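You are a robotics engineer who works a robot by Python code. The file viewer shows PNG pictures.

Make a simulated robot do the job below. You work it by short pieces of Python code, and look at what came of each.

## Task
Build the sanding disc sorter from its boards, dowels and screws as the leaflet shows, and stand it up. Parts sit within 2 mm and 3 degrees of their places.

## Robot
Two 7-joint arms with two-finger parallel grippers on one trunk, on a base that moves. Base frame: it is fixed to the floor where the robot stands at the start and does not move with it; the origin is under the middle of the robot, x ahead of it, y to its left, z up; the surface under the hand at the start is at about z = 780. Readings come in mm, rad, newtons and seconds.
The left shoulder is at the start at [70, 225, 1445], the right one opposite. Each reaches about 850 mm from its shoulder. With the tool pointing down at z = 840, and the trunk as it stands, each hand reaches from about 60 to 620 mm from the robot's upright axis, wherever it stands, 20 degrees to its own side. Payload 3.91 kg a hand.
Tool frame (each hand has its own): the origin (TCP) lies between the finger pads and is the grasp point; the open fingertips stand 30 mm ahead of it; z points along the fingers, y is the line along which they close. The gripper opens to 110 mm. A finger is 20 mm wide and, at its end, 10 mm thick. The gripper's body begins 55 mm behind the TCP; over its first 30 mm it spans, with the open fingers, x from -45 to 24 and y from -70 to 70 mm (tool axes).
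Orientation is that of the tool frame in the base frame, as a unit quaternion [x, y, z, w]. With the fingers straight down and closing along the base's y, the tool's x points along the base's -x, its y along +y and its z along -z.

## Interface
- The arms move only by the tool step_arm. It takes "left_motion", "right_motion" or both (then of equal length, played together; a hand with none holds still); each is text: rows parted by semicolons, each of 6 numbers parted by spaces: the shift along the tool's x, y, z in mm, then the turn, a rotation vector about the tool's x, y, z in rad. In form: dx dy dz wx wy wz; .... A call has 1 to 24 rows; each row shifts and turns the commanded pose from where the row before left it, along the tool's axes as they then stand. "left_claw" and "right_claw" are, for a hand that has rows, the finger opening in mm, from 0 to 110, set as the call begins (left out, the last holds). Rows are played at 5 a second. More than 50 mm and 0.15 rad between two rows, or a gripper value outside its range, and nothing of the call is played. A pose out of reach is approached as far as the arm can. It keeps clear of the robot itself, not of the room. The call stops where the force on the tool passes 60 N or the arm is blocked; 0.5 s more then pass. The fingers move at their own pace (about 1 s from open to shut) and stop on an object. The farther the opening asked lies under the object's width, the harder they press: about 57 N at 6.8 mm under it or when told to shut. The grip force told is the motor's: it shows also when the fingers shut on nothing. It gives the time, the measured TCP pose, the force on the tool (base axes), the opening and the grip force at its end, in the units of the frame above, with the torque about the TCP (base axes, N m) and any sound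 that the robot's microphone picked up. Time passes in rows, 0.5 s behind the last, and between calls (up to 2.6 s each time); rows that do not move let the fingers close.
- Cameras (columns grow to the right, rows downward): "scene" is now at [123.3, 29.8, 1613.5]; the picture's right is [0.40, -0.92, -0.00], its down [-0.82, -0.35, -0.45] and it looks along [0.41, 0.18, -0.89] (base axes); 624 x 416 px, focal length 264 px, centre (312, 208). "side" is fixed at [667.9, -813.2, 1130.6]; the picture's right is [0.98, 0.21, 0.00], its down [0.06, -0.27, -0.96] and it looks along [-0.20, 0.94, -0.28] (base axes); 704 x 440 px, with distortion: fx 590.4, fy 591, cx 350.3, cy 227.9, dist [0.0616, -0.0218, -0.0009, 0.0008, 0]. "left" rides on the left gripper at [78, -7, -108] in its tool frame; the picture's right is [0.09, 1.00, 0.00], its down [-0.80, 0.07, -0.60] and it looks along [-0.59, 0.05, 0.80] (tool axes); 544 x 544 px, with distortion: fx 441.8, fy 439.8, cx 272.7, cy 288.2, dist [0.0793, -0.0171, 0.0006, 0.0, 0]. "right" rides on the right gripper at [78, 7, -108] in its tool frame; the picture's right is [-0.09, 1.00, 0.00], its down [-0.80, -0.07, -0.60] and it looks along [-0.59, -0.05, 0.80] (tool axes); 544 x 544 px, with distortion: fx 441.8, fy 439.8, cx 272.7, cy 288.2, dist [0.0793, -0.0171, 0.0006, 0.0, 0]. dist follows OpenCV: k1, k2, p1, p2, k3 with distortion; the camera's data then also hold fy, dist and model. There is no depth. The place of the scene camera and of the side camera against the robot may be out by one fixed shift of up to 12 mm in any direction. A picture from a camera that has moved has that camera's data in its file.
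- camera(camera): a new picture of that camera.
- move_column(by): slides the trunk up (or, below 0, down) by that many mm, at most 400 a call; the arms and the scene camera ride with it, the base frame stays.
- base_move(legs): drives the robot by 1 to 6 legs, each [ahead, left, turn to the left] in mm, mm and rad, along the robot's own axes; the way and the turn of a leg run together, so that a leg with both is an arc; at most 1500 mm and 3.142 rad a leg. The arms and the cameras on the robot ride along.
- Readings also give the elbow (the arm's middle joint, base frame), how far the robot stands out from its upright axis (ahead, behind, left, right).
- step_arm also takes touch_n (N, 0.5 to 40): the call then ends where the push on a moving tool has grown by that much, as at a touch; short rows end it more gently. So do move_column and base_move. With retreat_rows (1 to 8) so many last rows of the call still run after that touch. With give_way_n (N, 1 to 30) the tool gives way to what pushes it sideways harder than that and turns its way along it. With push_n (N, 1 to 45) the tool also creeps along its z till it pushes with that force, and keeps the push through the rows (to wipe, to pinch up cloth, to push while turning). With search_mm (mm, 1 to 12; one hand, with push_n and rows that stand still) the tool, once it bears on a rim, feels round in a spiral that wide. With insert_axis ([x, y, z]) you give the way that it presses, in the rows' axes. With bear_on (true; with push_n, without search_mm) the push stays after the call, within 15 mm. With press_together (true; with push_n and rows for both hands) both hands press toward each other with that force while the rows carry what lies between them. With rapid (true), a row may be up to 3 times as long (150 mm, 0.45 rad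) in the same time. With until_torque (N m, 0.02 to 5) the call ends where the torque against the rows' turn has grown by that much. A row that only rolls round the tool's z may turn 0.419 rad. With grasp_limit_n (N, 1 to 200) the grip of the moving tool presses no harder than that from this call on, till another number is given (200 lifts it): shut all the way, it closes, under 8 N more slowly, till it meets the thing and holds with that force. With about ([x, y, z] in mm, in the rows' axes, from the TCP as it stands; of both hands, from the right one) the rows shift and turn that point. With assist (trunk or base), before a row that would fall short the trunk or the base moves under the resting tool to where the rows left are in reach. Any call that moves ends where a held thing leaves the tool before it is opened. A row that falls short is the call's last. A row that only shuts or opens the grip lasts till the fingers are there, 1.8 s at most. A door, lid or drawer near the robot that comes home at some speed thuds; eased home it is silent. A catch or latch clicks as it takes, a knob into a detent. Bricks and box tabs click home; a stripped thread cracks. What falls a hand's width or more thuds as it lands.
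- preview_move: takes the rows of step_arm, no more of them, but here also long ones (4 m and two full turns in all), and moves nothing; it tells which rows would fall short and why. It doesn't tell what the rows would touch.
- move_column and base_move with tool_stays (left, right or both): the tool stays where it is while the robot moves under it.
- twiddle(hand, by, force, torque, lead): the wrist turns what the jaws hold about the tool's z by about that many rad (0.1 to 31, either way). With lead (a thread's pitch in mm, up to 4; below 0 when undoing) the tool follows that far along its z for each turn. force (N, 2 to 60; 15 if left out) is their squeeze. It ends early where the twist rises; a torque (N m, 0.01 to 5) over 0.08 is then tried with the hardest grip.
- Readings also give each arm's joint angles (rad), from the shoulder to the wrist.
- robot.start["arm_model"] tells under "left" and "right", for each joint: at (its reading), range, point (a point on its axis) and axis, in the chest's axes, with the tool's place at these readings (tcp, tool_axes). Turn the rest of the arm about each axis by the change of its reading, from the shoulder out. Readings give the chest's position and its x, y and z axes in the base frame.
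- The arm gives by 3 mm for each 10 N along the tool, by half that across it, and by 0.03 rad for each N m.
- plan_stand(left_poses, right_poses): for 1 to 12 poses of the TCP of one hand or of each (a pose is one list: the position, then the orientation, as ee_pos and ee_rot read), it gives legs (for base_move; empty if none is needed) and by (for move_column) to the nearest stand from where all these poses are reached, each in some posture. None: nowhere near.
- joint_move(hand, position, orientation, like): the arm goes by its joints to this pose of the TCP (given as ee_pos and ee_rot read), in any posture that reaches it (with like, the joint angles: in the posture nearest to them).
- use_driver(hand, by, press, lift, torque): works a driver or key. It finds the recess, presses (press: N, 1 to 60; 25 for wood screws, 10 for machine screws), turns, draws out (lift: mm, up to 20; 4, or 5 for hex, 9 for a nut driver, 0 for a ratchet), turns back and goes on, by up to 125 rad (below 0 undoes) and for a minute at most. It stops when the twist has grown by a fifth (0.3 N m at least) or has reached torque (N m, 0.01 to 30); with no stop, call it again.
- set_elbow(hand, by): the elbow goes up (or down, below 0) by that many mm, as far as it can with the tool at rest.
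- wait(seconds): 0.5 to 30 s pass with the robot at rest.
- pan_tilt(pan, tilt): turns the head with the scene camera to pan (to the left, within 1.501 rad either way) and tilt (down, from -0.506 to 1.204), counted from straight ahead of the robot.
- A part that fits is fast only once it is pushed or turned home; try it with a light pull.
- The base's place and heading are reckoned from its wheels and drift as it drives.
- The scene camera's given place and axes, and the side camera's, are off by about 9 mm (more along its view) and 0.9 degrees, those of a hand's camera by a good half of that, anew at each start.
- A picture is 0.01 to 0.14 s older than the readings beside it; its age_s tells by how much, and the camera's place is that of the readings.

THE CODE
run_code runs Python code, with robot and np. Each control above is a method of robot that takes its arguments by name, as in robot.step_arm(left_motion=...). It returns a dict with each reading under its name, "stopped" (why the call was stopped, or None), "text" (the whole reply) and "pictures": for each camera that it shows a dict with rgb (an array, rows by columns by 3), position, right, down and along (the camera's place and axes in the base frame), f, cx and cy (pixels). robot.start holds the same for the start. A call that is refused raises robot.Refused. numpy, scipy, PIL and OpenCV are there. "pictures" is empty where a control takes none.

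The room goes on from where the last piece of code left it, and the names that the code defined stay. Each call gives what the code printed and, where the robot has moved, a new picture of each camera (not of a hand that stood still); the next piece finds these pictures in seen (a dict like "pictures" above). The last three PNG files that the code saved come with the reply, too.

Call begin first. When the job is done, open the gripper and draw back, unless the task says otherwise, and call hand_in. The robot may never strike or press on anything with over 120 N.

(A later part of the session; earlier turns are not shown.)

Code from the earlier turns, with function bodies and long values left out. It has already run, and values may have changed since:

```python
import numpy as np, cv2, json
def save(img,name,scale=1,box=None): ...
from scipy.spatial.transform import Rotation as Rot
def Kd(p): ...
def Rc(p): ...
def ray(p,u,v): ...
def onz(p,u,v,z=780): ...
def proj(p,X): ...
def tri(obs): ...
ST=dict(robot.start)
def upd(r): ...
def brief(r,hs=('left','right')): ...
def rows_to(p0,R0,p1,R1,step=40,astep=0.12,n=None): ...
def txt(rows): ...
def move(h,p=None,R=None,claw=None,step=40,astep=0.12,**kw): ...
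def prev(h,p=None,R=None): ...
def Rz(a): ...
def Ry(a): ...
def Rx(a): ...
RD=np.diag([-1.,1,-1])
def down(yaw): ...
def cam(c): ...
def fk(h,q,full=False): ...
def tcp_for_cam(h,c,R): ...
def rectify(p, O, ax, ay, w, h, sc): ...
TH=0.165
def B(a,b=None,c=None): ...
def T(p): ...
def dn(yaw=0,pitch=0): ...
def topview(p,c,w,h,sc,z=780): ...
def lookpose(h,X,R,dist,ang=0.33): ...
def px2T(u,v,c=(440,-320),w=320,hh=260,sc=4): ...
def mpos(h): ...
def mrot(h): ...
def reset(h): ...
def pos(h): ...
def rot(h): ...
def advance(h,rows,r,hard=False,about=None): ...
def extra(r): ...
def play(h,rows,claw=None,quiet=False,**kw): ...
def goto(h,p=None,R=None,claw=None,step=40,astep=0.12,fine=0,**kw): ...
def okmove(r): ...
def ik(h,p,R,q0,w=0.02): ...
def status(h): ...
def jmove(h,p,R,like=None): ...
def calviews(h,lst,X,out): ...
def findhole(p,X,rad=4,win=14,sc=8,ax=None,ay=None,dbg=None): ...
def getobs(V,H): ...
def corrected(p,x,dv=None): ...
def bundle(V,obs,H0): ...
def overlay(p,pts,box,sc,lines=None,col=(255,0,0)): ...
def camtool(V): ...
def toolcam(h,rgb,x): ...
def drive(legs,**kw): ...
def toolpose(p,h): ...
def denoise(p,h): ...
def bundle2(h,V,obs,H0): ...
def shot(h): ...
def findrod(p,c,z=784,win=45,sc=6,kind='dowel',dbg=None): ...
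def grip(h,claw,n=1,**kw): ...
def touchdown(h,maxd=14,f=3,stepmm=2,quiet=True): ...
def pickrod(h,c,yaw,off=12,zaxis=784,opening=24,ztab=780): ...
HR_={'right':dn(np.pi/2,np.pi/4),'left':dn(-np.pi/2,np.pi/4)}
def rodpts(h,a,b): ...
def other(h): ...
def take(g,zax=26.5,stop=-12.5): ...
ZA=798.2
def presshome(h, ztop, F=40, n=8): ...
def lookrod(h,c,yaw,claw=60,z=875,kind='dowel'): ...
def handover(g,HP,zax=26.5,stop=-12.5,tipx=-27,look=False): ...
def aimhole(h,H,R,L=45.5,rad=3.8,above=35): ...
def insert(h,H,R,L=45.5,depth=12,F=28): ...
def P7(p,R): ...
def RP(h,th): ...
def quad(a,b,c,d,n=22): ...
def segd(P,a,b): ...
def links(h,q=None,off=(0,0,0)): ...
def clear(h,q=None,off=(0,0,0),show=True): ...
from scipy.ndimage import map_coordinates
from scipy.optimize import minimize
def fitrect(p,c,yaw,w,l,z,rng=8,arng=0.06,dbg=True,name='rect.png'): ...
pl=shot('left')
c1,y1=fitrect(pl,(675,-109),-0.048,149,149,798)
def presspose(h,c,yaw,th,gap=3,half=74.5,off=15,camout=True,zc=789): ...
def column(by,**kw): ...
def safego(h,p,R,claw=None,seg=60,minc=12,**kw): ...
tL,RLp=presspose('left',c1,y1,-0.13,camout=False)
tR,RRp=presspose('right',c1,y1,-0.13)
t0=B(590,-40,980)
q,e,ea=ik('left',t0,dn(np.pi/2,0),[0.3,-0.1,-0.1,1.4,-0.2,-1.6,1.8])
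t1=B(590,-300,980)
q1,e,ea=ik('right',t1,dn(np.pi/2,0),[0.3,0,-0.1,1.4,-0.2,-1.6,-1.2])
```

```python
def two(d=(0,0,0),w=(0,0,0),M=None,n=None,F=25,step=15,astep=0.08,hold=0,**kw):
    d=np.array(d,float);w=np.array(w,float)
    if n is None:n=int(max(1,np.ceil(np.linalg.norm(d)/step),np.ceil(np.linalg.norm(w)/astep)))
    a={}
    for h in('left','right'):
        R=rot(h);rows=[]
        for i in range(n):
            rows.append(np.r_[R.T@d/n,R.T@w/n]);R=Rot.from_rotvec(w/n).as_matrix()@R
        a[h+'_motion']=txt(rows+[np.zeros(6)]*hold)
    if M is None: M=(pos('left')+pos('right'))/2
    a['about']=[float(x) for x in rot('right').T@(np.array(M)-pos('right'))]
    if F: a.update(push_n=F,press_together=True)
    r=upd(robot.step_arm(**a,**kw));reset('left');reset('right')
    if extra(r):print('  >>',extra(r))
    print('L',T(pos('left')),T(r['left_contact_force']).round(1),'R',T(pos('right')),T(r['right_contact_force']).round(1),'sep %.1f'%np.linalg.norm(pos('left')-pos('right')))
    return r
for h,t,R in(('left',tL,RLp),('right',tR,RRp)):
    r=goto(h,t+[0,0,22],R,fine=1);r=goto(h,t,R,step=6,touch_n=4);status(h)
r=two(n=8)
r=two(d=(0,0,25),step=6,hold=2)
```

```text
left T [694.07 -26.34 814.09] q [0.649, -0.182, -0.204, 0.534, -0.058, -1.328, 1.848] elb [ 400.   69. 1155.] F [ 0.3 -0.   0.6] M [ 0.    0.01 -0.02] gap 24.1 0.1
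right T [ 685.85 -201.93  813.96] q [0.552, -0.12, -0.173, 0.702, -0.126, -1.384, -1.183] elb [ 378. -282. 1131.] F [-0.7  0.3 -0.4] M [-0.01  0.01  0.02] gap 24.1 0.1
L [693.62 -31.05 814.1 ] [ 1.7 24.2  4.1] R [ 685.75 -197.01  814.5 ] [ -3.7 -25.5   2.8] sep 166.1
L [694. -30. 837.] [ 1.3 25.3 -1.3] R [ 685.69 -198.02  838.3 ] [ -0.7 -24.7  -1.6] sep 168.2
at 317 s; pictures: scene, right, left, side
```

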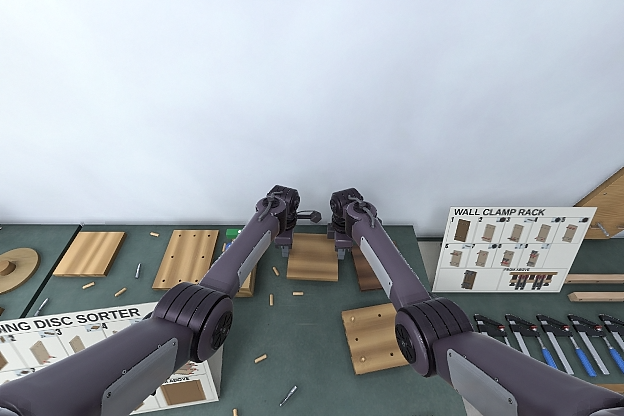

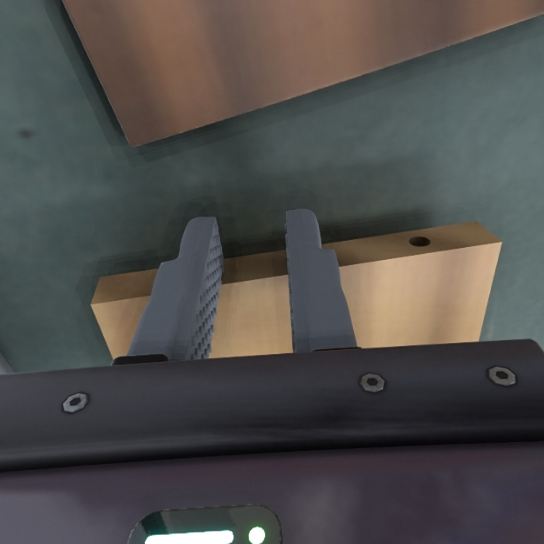

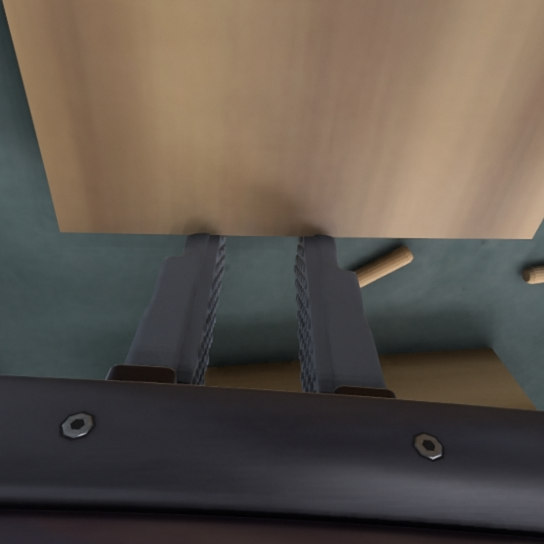

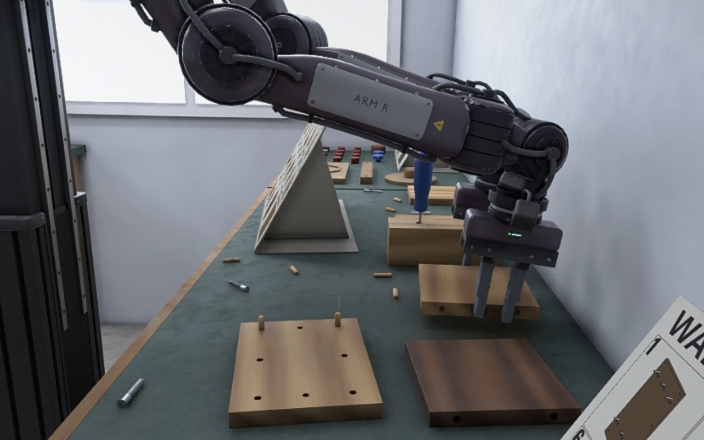

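```python
def mid(): return (pos('left')+rot('left')[:,2]*25.5+pos('right')+rot('right')[:,2]*25.5)/2
r=two(d=B(-25,10,80),w=(0,0,-y1),M=mid())
for i in range(3):
    ax=pos('left')-pos('right');ax[2]=0;ax/=np.linalg.norm(ax)
    r=two(w=-ax*np.pi/6,M=mid(),astep=0.07);clear('left');clear('right')
    if not okmove(r) or min(clear('left',show=False)[0],clear('right',show=False)[0])<15: break
print(T(mid()),T(rot('left')[:,2]),T(rot('right')[:,2]))
```

```text
L [663.7  -18.97 917.8 ] [-0.2 24.9 -1.4] R [ 664.35 -187.37  917.3 ] [ -1.1 -24.9  -1.5] sep 168.4
L [653.13 -20.35 916.3 ] [ 0.8 24.  -2. ] R [ 651.02 -188.29  917.6 ] [ -0.8 -25.   -1.1] sep 168.0
left clear [(38, 'fore', 'leaf'), (62, 'body', 'blue'), (67, 'neck', 'blue')]
right clear [(114, 'body', 'wall'), (152, 'body', 'table'), (153, 'neck', 'wall')]
L [643.82 -20.83 907.  ] [ 0.4 24.1 -1.4] R [ 642.98 -186.65  907.6 ] [ -0.4 -24.6  -0.7] sep 165.8
left clear [(51, 'fore', 'leaf'), (56, 'body', 'block'), (61, 'body', 'blue')]
right clear [(102, 'body', 'table'), (141, 'neck', 'table'), (168, 'body', 'wall')]
L [638.36 -20.13 897.1 ] [ 1.  25.5 -1.5] R [ 638.36 -187.6   897.9 ] [ -0.4 -26.6  -0.9] sep 167.5
left clear [(39, 'body', 'block'), (45, 'body', 'table'), (53, 'neck', 'block')]
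right clear [(46, 'body', 'table'), (79, 'wrist', 'table'), (81, 'neck', 'table')]
[ 663.61 -104.03  894.17] [ 0.99  0.04 -0.13] [ 0.99 -0.06 -0.13]
at 325 s; pictures: scene, right, left, side
```

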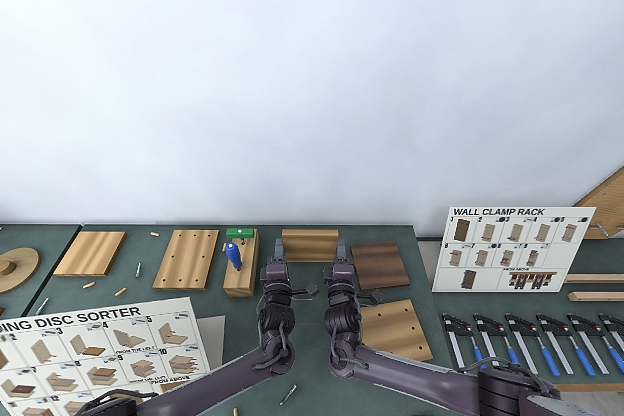

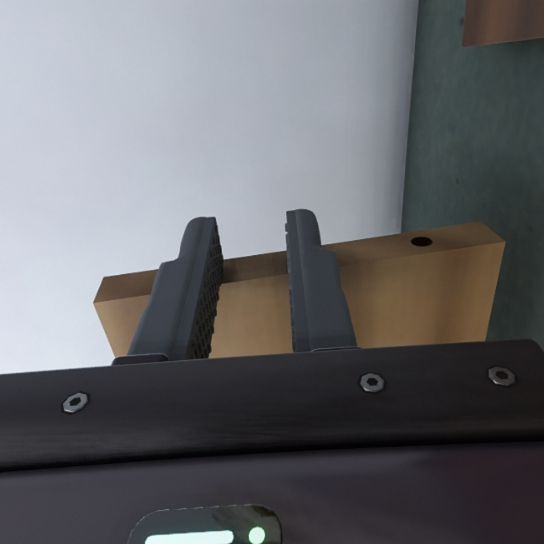

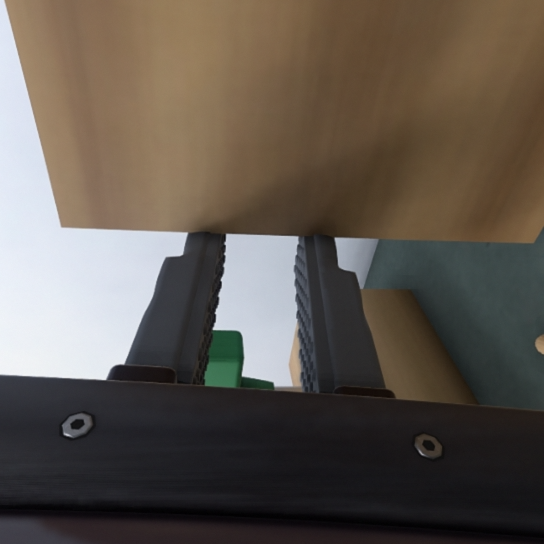

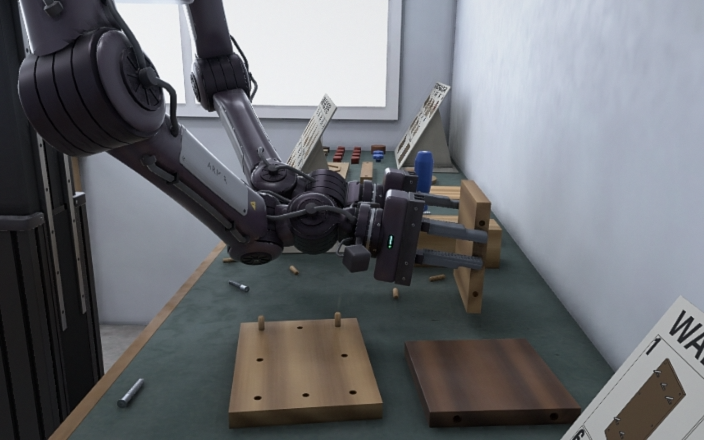

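```python
def onplane(p,u,v,X0,n):
    r_=ray(p,u,v);o=np.array(p['position']);return o+r_*((np.array(X0)-o)@n)/(r_@n)
pr=shot('right')
X0=mid()-B(0,74.5,0)
Q=[T(onplane(pr,u,v,X0,B(0,1,0))) for u,v in[(93.5,302),(505,241),(103.5,276),(478,222)]];print(np.array(Q))
save(rectify(pr,X0,B(1,0,0),[0,0,-1],100,220,4),'a.png')
```

```text
[[ 656.36 -178.53  952.71]
 [ 655.58 -178.53  804.53]
 [ 674.26 -178.53  952.72]
 [ 672.92 -178.53  805.25]]
at 325 s; pictures: a.png
```

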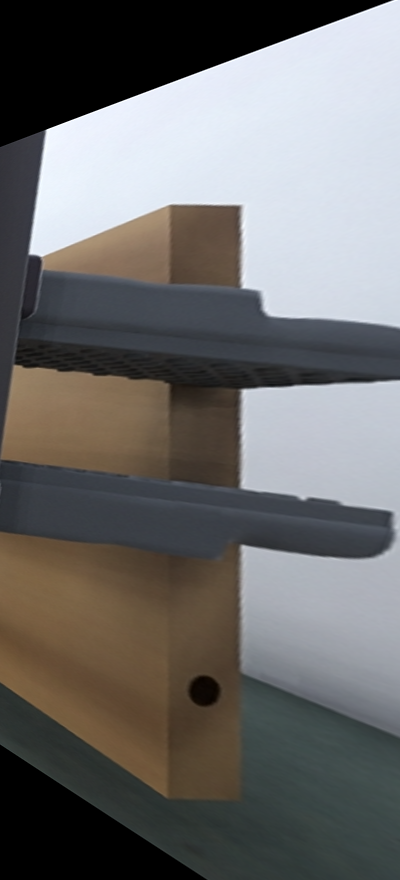

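```python
r=two(d=(0,0,-21),step=7,F=20)
for i in range(6):
    r=two(d=(0,0,-1.5),n=1,hold=2,F=20)
    if r['left_contact_force'][2]+r['right_contact_force'][2]>0.5: break
def spread(dist=20):
    ax=pos('left')-pos('right');ax[2]=0;ax/=np.linalg.norm(ax);a={};rows={}
    for h,sg in(('left',1),('right',-1)):
        u=rot(h).T@ax*sg;rows[h]=[np.r_[u*x,0,0,0] for x in(1.5,1.5,1.5,2,3,dist-9.5)];a[h+'_motion']=txt(rows[h])
    r=upd(robot.step_arm(**a));reset('left');reset('right')
    if extra(r):print(extra(r))
r=two(n=5,F=10);r=two(n=5,F=4)
spread(16);status('left');status('right')
```

```text
L [637.08 -19.91 875.7 ] [-0.7 20.8 -1. ] R [ 637.68 -187.39  876.6 ] [ -0.8 -20.1  -1.3] sep 167.5
L [638.17 -18.88 873.7 ] [ 0.4 20.2 -0.9] R [ 637.83 -185.89  875.5 ] [ -0.  -19.6  -0.9] sep 167.0
L [637.07 -19.4  873.5 ] [ 0.3 20.6  0.6] R [ 636.35 -187.47  873.8 ] [ -0.2 -20.7  -0.6] sep 168.1
L [637.18 -19.32 873.4 ] [-1.1 19.6  2.6] R [ 636.45 -187.48  873.5 ] [ -1.4 -20.    3.4] sep 168.2
L [637.39 -18.65 873.6 ] [-0.4  9.7  1. ] R [ 636.37 -187.98  873.5 ] [ -0.5 -10.3   1.4] sep 169.3
L [638.12 -18.56 873.7 ] [0.3 3.8 1.1] R [ 635.87 -189.72  873.  ] [-0.4 -2.8 -1.3] sep 171.2
left T [637.59  -5.91 872.  ] q [0.094, 0.241, -1.105, 1.147, 1.012, -0.002, 2.227] elb [ 242.  180. 1082.] F [-0.  -0.1  0.1] M [ 0.    0.03 -0.04] gap 24.0 0.1
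right T [ 635.78 -202.48  871.3 ] q [0.237, 0.297, -1.391, 1.094, 1.171, -0.192, -0.757] elb [ 278. -396. 1091.] F [ 0.8  0.3 -0.3] M [ 0.01  0.01 -0.02] gap 23.9 0.0
at 333 s; pictures: scene, right, left, side
```

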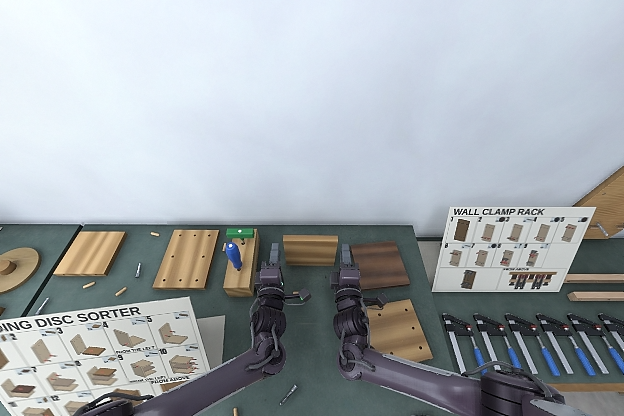

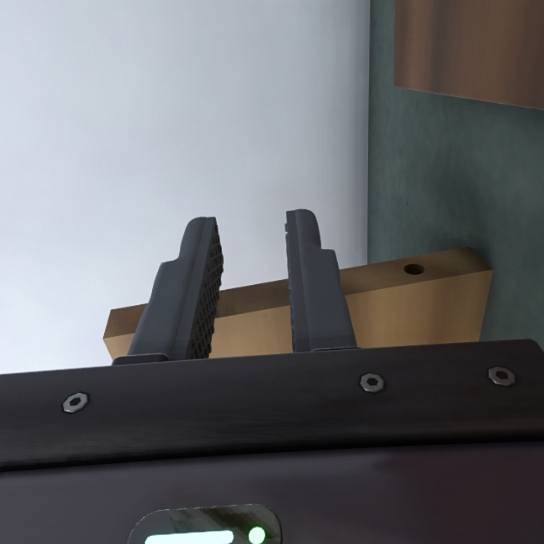

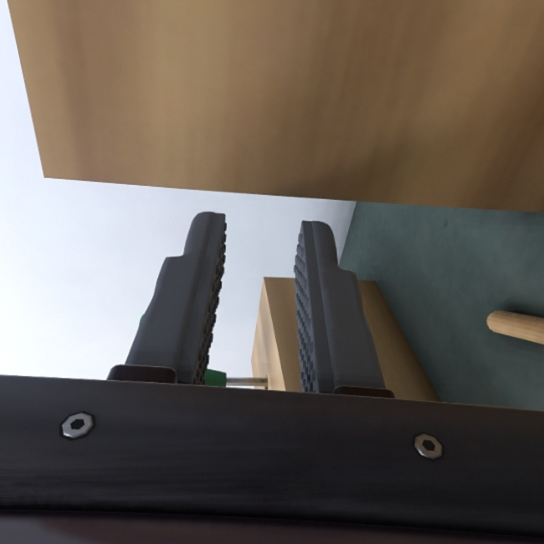

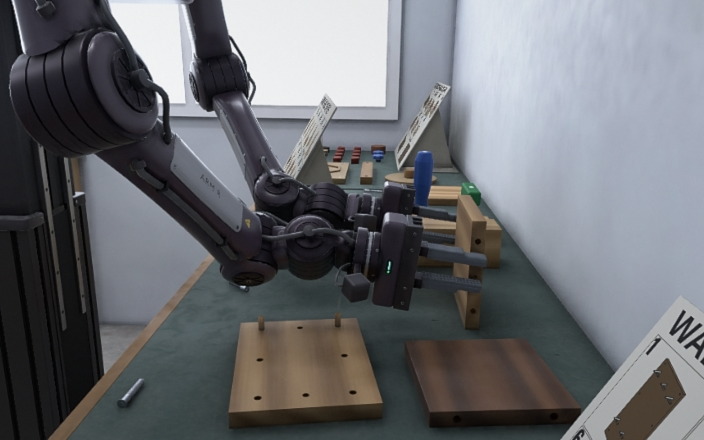

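```python
r=column(70)
print(safego('right',B(590,-290,1000),RP('right',1.0)))
print(safego('left',B(600,-40,1040),Rz(TH)@Ry(-0.9)@Rz(np.pi/2)@RD))
t1=B(520,-380,990);q1,e,ea=ik('right',t1,dn(np.pi/2,0),[0.1,0,-0.1,1.5,-0.5,-1.6,-1.0])
r=jmove('right',t1,dn(np.pi/2,0),q1);status('right')
print(safego('left',B(570,-90,1040),dn(np.pi/2,0)));status('left')
print(prev('left',B(640,-100,1010),dn(0,0.3)))
```

```text
True
True
right T [ 519.06 -380.42  990.  ] q [-0.14, -0.161, 0.374, 1.904, -0.616, -1.744, -1.354] elb [ 184. -284. 1149.] F [-0.6  0.1 -0.6] M [-0.   -0.01  0.  ] gap 23.9 0.1
True
left T [ 569.74  -90.12 1039.92] q [0.3, 0.035, -0.827, 1.62, 0.819, -1.904, 1.581] elb [ 308.  119. 1162.] F [ 0.1 -0.4  0.9] M [ 0.02 -0.    0.01] gap 24.0 0.1
every row is in reach
at 346 s; pictures: scene, right, left, side
```

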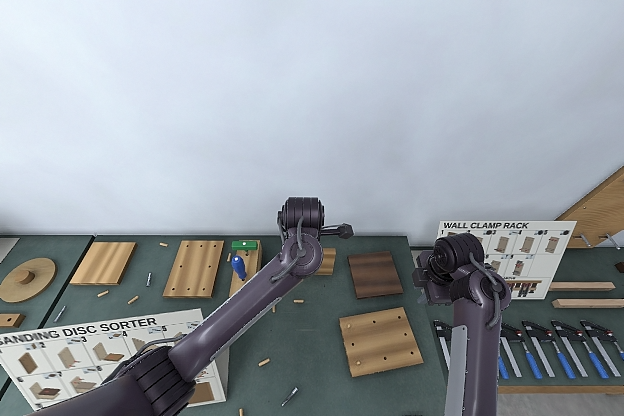

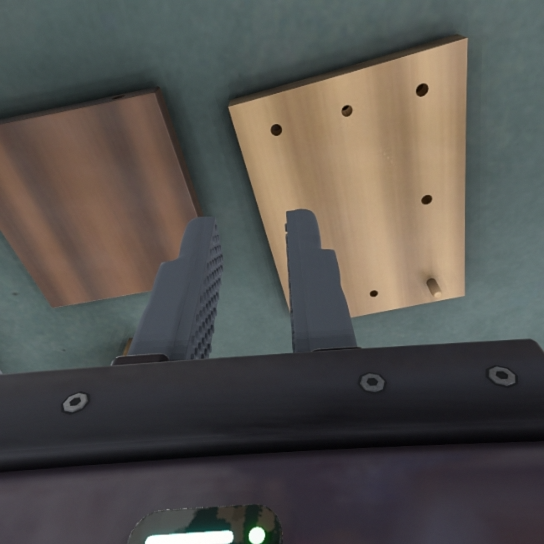

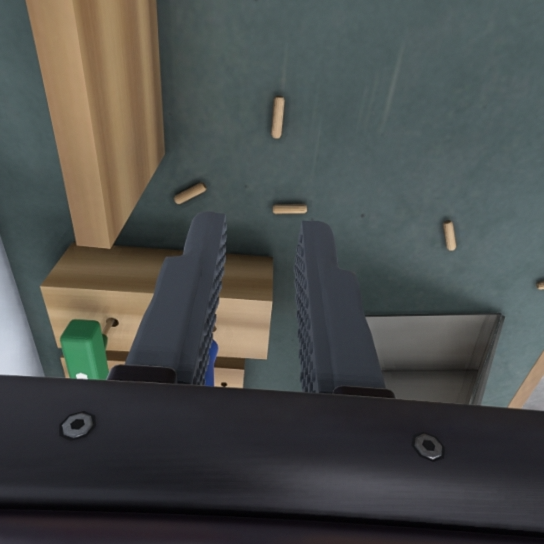

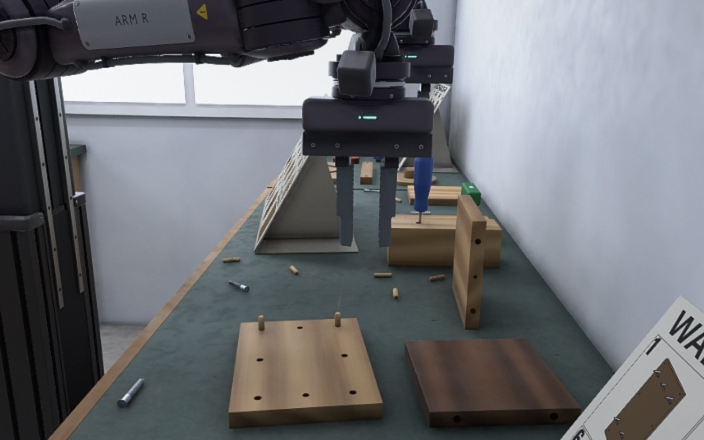

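```python
r=goto('left',B(620,-100,1010),dn(0,0.3),claw=70)
pl=shot('left');cs,ys=fitrect(pl,(663,-104),0,18,149,929,rng=6,arng=0.05);print(cs,ys)
print(safego('left',B(cs[0],cs[1],990),dn(-np.pi/2+ys,0)));status('left');clear('left')
print(prev('left',B(cs[0],cs[1],914),dn(-np.pi/2+ys,0)))
```

```text
[ 660.67 -104.19] -0.007660073749863303
True
left T [ 660.49 -104.17  989.87] q [0.529, -0.178, -0.297, 1.018, -0.991, -1.566, -0.244] elb [ 371.   65. 1202.] F [-0.   0.4  0.1] M [-0.01  0.03  0.01] gap 69.5 0.1
left clear [(73, 'body', 'wall'), (100, 'wrist', 'wall'), (106, 'neck', 'wall')]
every row is in reach
at 355 s; pictures: scene, left, side, rect.png
```

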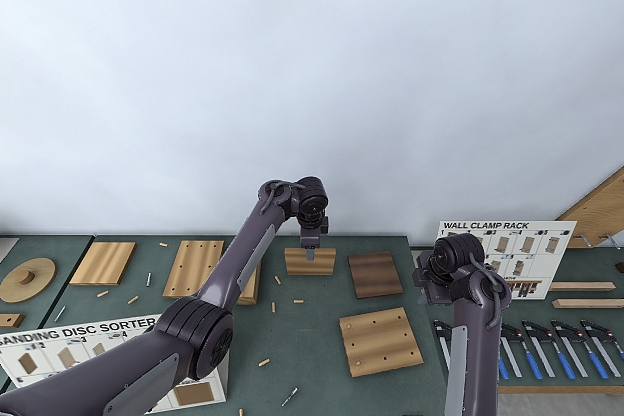

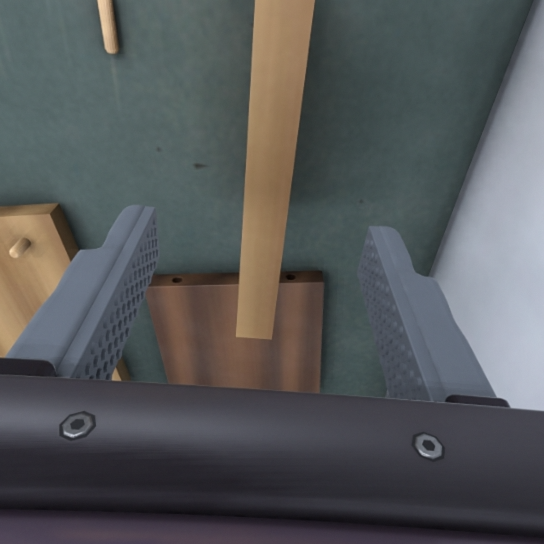

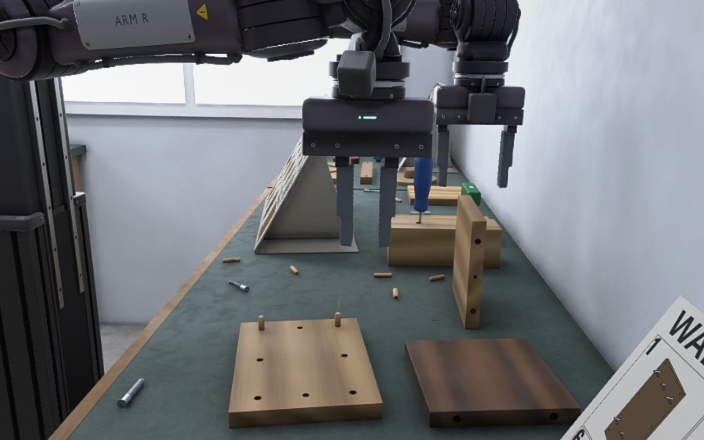

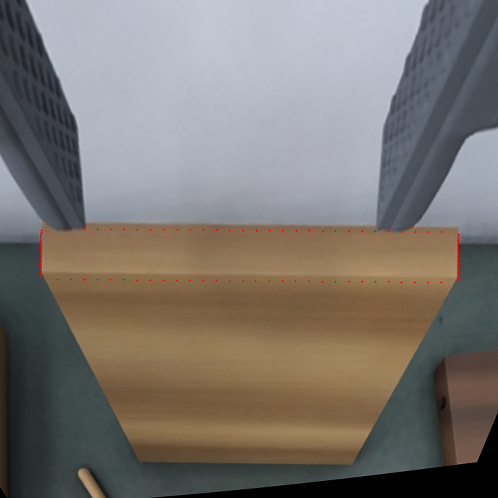

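```python
pl=shot('left');cs,ys=fitrect(pl,cs,ys,18,149,929,rng=4,arng=0.03);print(cs,ys)
cs=cs+T(pos('left')-pl['tp'])[:2]
r=goto('left',B(cs[0],cs[1],965),dn(-np.pi/2+ys,0),claw=44,fine=1)
r=goto('left',B(cs[0],cs[1],914),None,step=13,touch_n=4)
r=grip('left',0,4);status('left')
r=play('left',[[0,0,-5,0,0,0],[0,0,-15,0,0,0],[0,0,-30,0,0,0],[0,0,-30,0,0,0]]);r=upd(robot.wait(seconds=0.6));status('left')
```

```text
[ 661.21 -104.7 ] -0.008152961383043127
left T [ 661.74 -104.38  914.32] q [0.6, -0.11, -0.538, 0.773, -0.771, -1.264, -0.323] elb [ 387.   81. 1211.] F [0.2 0.8 0.4] M [-0.04 -0.1  -0.01] gap 17.5 56.7
left T [ 661.53 -104.49  994.12] q [0.532, -0.19, -0.278, 1.021, -1.014, -1.592, -0.232] elb [ 372.   63. 1202.] F [-0.2  0.  -2.6] M [ 0.01 -0.01 -0.03] gap 17.5 57.1
at 362 s; pictures: scene, left, side, rect.png
```

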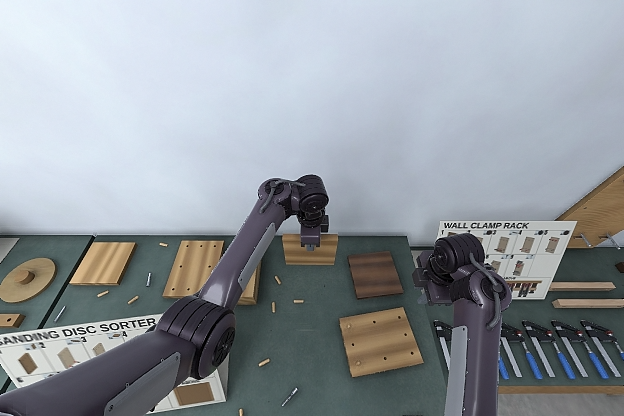

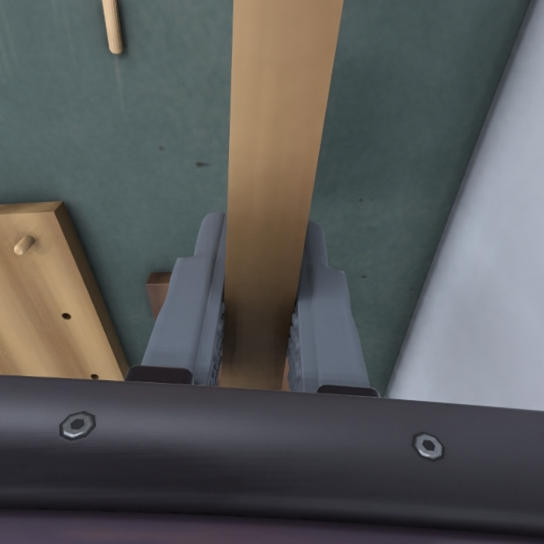

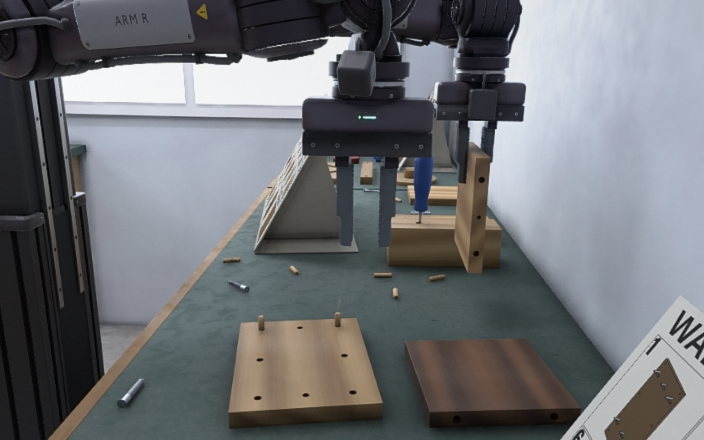

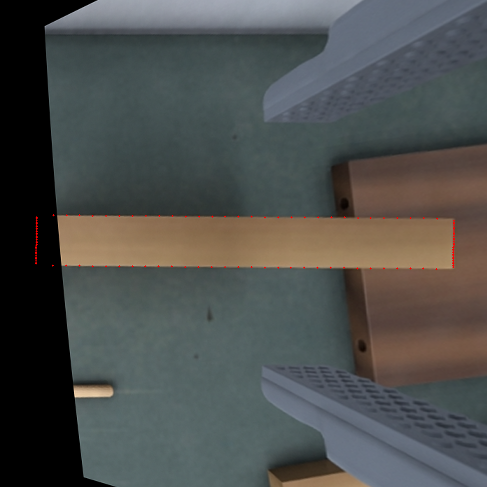

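```python
r=drive([[-165,0,0],[0,-150,0]])
SC=B(450,-250,950)
Rg=HR_['left'];tg=SC-Rg@[0,0,59.5];Rr=HR_['right'];tr=SC-Rr@[0,0,74.5+30+25]
print(prev('right',tr,Rr),prev('left',tg,Rg))
r=goto('right',tr+B(0,-40,0),Rr,claw=50);status('right')
r=goto('left',tg,Rg,astep=0.08,fine=1);status('left');clear('left')
r=goto('right',tr,Rr,fine=1)
pr=shot('right');G=lambda v:pos('left')+rot('left')@np.array(v,float)
save(overlay(pr,[G([-74.5,0,59.5+k]) for k in(-47.5,0,47.5)],(120,0,400,380),3,lines=[[G([-74.5,a,b]) for a,b in((-9,-15),(9,-15),(9,134),(-9,134),(-9,-15))]]),'a.png')
```

```text
base [ -30.13 -249.74] hd -0.002 []
right hand would fall short: row 5, 6, 7 (row 5: the arm would meet the robot's body; short by 10.0 mm and 0.035 rad; another posture of the arm reaches the last pose; with assist the robot looks for a place from which the rows are in reach) every row is in reach
  >> right ["right hand out of reach, approached as far as the arm can: row 5 (row 5: the arm would meet the robot's body; short by 8.0 mm and 0.035 rad)"]
right T [ 418.77 -429.92 1024.3 ] q [0.12, -0.171, 0.112, 1.684, 0.932, -1.998, -2.555] elb [  98. -429. 1158.] F [ 0.3 -0.5  0.5] M [-0.05  0.01  0.04] gap 49.8 0.0
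left T [ 450.08 -207.74  991.85] q [0.773, 0.63, -1.199, 1.377, -0.901, 0.129, 0.447] elb [ 223.  138. 1269.] F [-0.6 -0.6 -2.1] M [ 0.1  -0.01  0.04] gap 17.5 57.1
left clear [(155, 'wrist', 'leaf'), (158, 'fore', 'leaf'), (169, 'cam', 'leaf')]
  >> right ["right hand out of reach, approached as far as the arm can: row 1 (row 1: the arm would meet the robot's body; short by 31.0 mm and 0.087 rad)"]
at 375 s; pictures: scene, right, left, side, a.png
```

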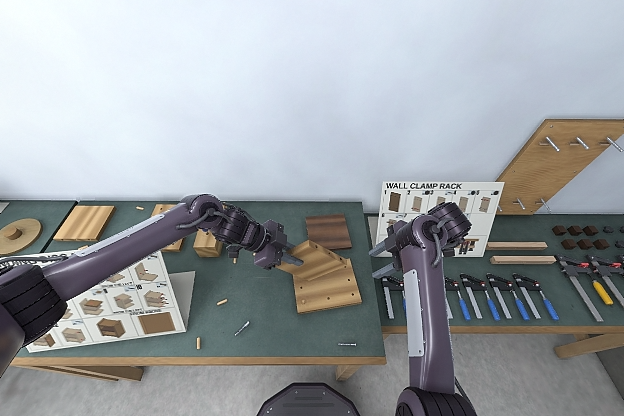

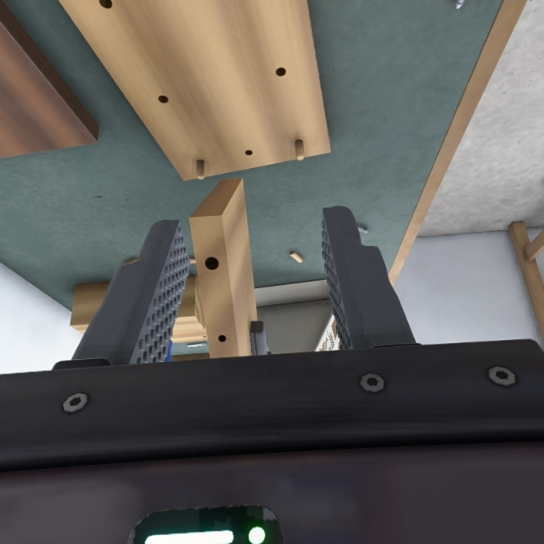

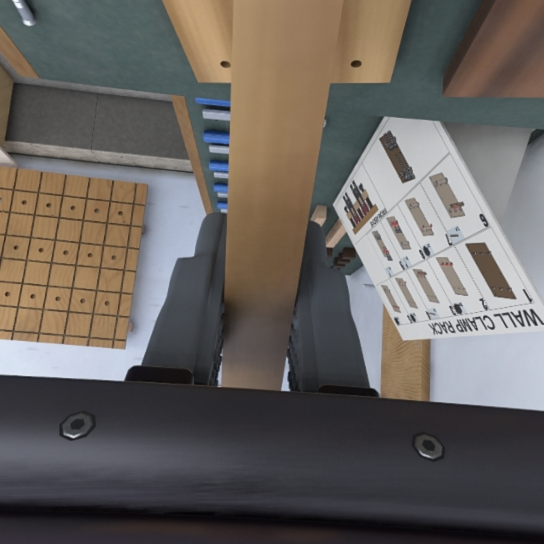

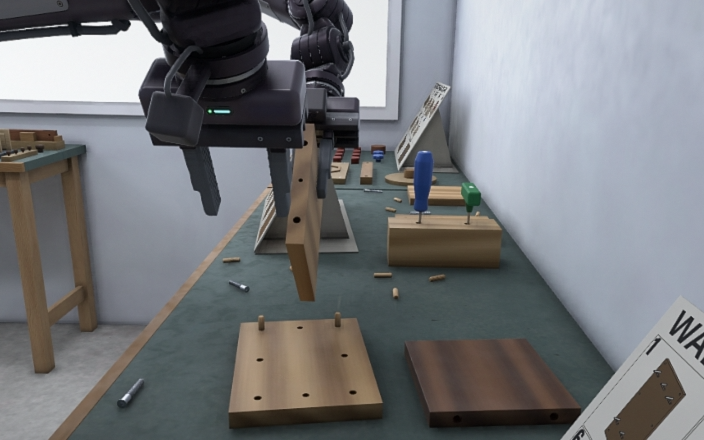

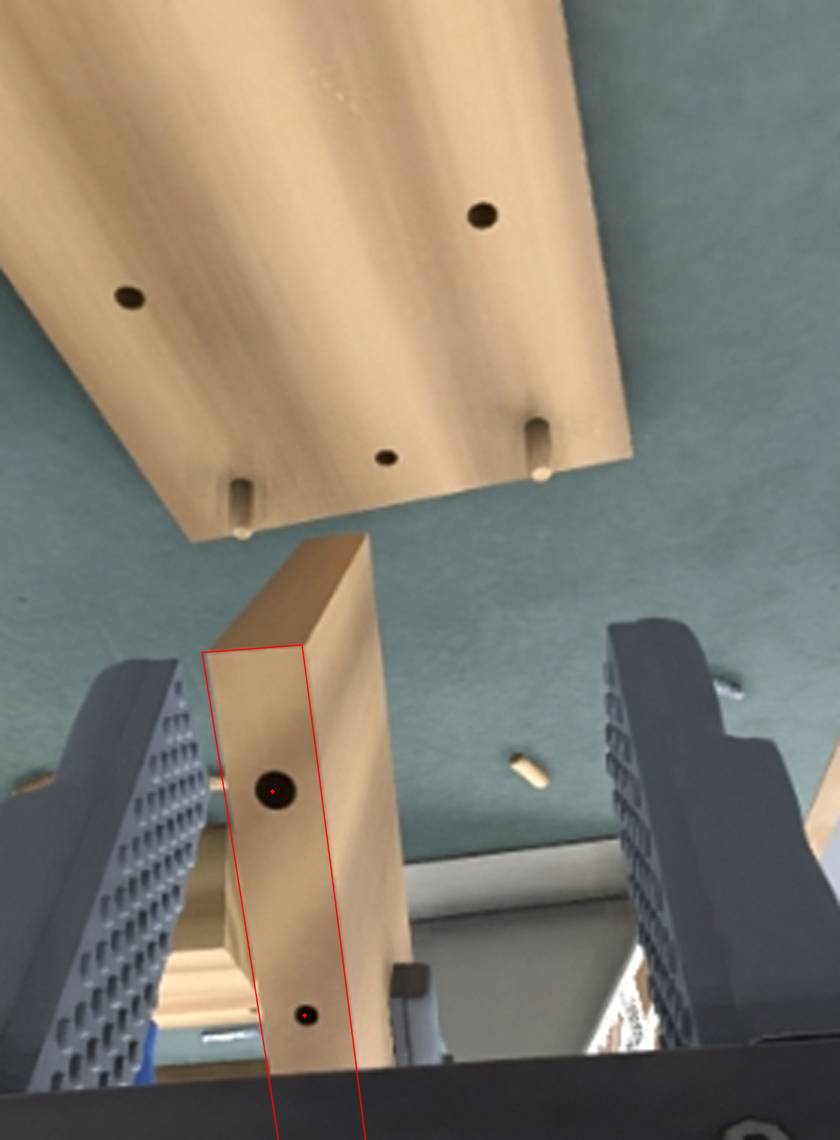

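```python
QV={'left':[0.6,0.6,-0.9,1.4,-1.1,0.0,0.3],'right':[0.6,0.6,-0.9,1.4,-1.1,0.0,0.3]}
r=goto('right',B(430,-500,980),dn(np.pi/2,0.2));status('right')
t=tr+B(0,-100,0);q,e,ea=ik('right',t,Rr,QV['right']);print(q,e,ea,clear('right',q))
r=jmove('right',t,Rr,q);status('right');clear('right')
print(prev('right',tr,Rr))
```

```text
right T [ 431.03 -500.54  980.35] q [0.122, -0.035, 0.045, 1.574, 0.873, -1.775, -2.48] elb [  97. -465. 1149.] F [-0.3  0.5 -0.2] M [ 0.   -0.03  0.02] gap 49.8 0.1
right clear [(156, 'body', 'nleaf'), (190, 'neck', 'nleaf'), (195, 'cam', 'nleaf')]
[ 0.62  0.86 -0.79  1.39 -1.24  0.22  0.22] 0.004570503530646198 2.909298588468345e-05 (156, 'body', 'nleaf')
right T [ 450.86 -442.97 1042.3 ] q [0.607, 0.864, -0.778, 1.41, -1.239, 0.216, 0.227] elb [ 170. -695. 1287.] F [ 0.5  0.1 -0.1] M [0.02 0.02 0.  ] gap 49.8 0.1
right clear [(160, 'body', 'nleaf'), (194, 'neck', 'nleaf'), (199, 'cam', 'nleaf')]
every row is in reach
at 381 s; pictures: scene, right, side
```

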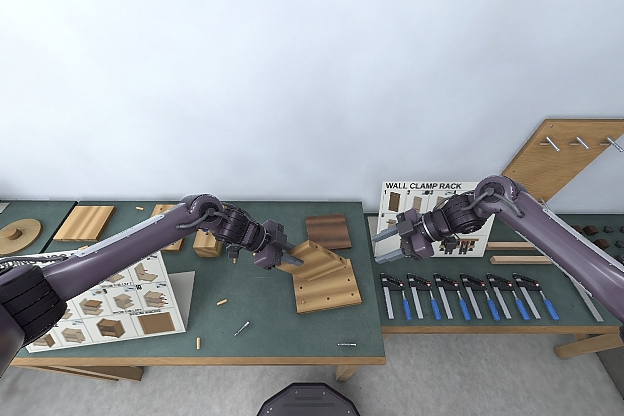

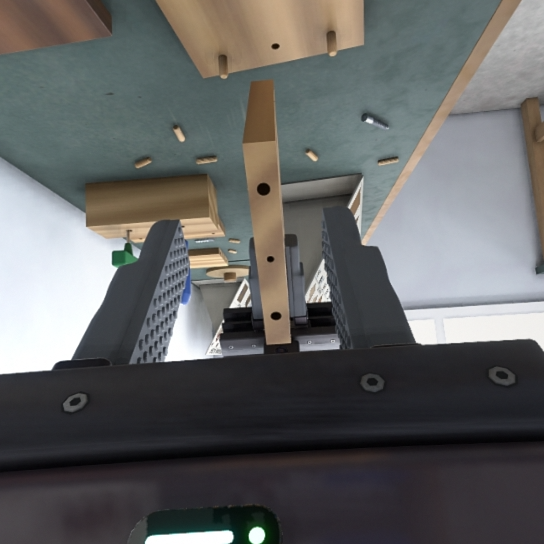

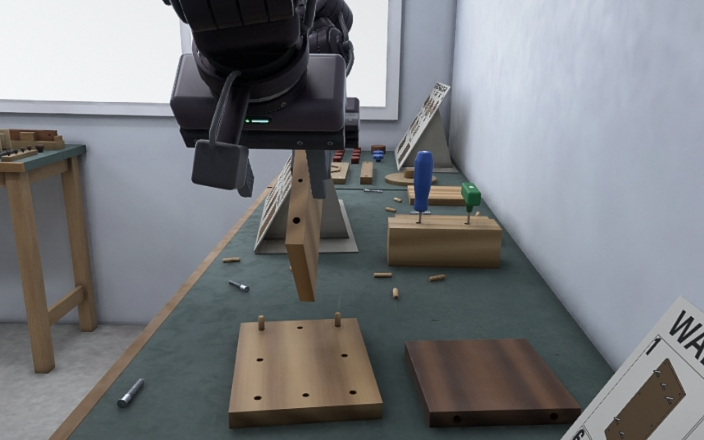

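```python
def Gp(h,v): return pos(h)+rot(h)@np.array(v,float)
def edgeholes(p,g,xe,zc,rads=(3.8,2.5,3.8)):
    out=[]
    for k,rd in zip((-47.5,0,47.5),rads):
        X=Gp(g,[xe,0,zc+k]);uv=proj(p,X)[0]
        if not(10<uv[1]<340): continue
        f=findhole(p,X,rd,9,ax=rot(g)[:,1],ay=rot(g)[:,2])
        if f: out.append((k,rot(g).T@(f[0]-X),f[1]))
    return out
r=goto('right',tr,Rr,fine=1)
pr=shot('right');eh=edgeholes(pr,'left',-74.5,59.5);print(eh)
dv=np.mean([e[1] for e in eh],0)
Cs=Gp('left',np.array([0,0,59.5])+dv)+(pos('right')-pr['tp'])
r=goto('right',Cs-Rr[:,2]*(74.5+40),Rr,claw=40)
r=goto('right',Cs-Rr[:,2]*(74.5-52),Rr,step=12,touch_n=4);status('right')
r=grip('right',0,4);status('right');status('left')
r=grip('left',44,3)
r=play('left',[[0,0,-20,0,0,0],[0,0,-30,0,0,0],[0,0,-30,0,0,0]]);r=upd(robot.wait(seconds=0.5));status('right')
```

```text
[(-47.5, array([ 0.  ,  0.37, -0.19]), np.float64(3.783554346834527)), (0, array([-0.  ,  0.31, -0.16]), np.float64(2.327028444978402)), (47.5, array([-0.  ,  0.23, -0.23]), np.float64(3.844228277852106))]
right T [ 450.04 -266.31  966.23] q [0.607, 0.468, -0.944, 1.244, -1.014, -0.038, 0.267] elb [ 207. -597. 1226.] F [0.1 1.2 0.4] M [-0.01 -0.01 -0.01] gap 40.2 0.2
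right T [ 449.86 -266.36  966.08] q [0.606, 0.468, -0.942, 1.239, -1.014, -0.028, 0.26] elb [ 207. -597. 1226.] F [ 0.  -1.   0.7] M [ 0.03 -0.    0.01] gap 17.9 57.0
left T [ 450.08 -207.74  991.85] q [0.773, 0.632, -1.199, 1.381, -0.899, 0.127, 0.449] elb [ 221.  138. 1269.] F [ 1.3 -0.2 -3.2] M [ 0.11 -0.01  0.03] gap 17.5 57.7
right T [ 449.86 -266.36  966.08] q [0.606, 0.466, -0.944, 1.237, -1.012, -0.03, 0.26] elb [ 208. -595. 1227.] F [ 0.3  1.3 -0.8] M [-0.07 -0.03  0.02] gap 17.9 57.2
at 392 s; pictures: scene, right, left, side
```

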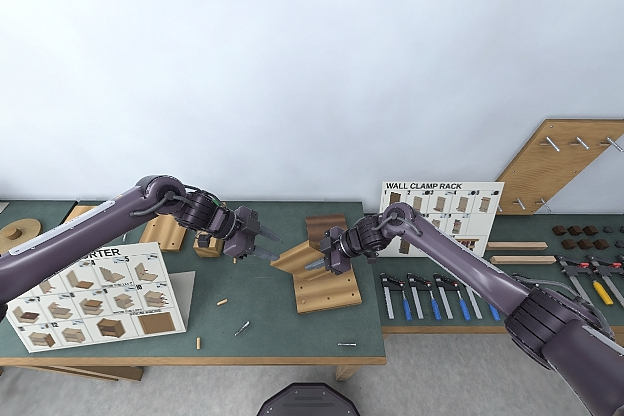

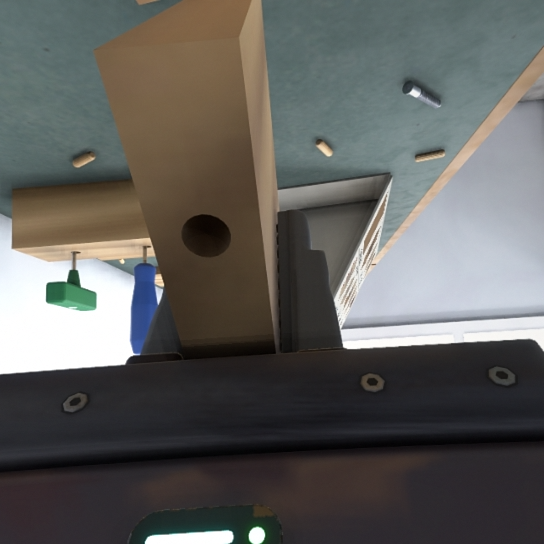

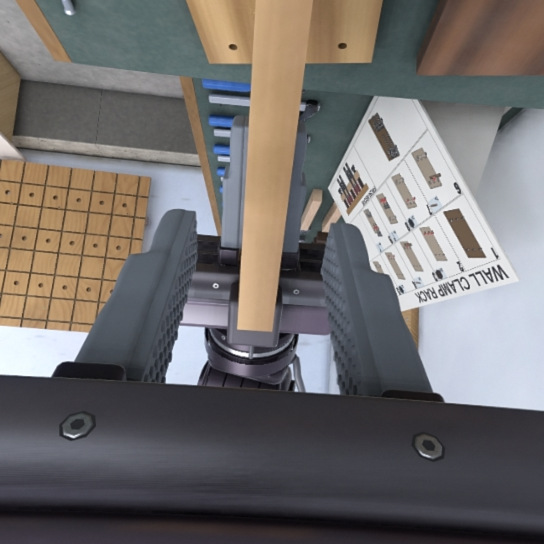

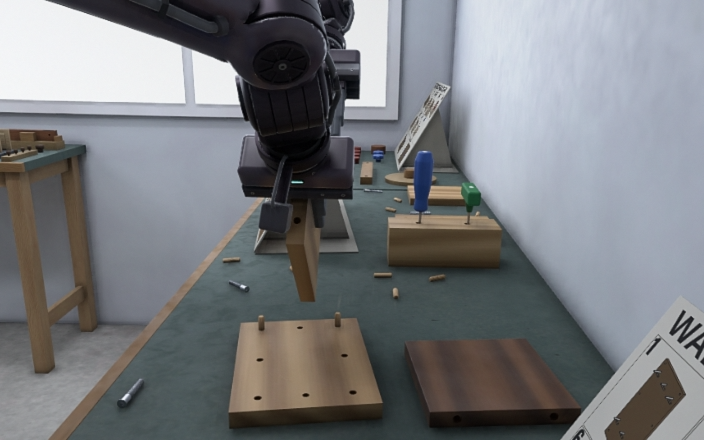

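```python
HD,HH=47.45,77.1
PAT=np.array([[HD,HH],[0,HH],[-HD,HH],[HD,0],[-HD,0],[HD,-HH],[0,-HH],[-HD,-HH]]);PR=[3.8,3.45,3.8,3.8,3.8,3.8,3.45,3.8]
def patpts(c,yaw,z): return np.array([B(*(np.array(c)+Rz(yaw)[:2,:2]@x),z) for x in PAT])
def fitpat(p,c,yaw,z,idx=range(8),win=14,rads=PR):
    X=patpts(c,yaw,z);a=[];b=[]
    for j in idx:
        uv=proj(p,X[j])[0]
        if not(10<uv[0]<534 and 10<uv[1]<350):continue
        f=findhole(p,X[j],rads[j],win)
        if f: a.append(PAT[j]);b.append(T(f[0])[:2])
    if len(a)<2: print('holes',len(a));return None
    a=np.array(a);b=np.array(b);a0=a-a.mean(0);b0=b-b.mean(0)
    yw=np.arctan2((a0[:,0]*b0[:,1]-a0[:,1]*b0[:,0]).sum(),(a0*b0).sum());cc=b.mean(0)-Rz(yw)[:2,:2]@a.mean(0)
    print('pattern n=%d'%len(a),cc,'yaw %.4f'%yw,'res %.2f'%np.abs(b-cc-a@Rz(yw)[:2,:2].T).max(),'scale %.4f'%np.sqrt((b0**2).sum()/(a0**2).sum()))
    return cc,yw
r=goto('left',B(430,-70,1000),dn(-np.pi/2,0.6))
r=goto('right',B(440,-250,990),dn(1.0,0),astep=0.08);status('right')
pr=shot('right');pl=shot('left')
cA,yA=fitpat(pl,(450,-303),0.175,ZA,(1,3,4,5,6,7),18)
fitpat(pr,cA,yA,ZA,(1,3,4,5,6,7))
```

```text
right T [ 440.28 -249.86  989.75] q [0.939, 0.143, -1.244, 1.15, -1.464, -0.658, 1.431] elb [ 285. -499. 1276.] F [ 0.5 -0.4 -4. ] M [ 0.02 -0.02 -0.02] gap 17.9 56.8
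pattern n=5 [ 450.   -304.77] yaw 0.1640 res 0.52 scale 1.0063
holes 1
at 397 s; pictures: scene, right, left, side
```

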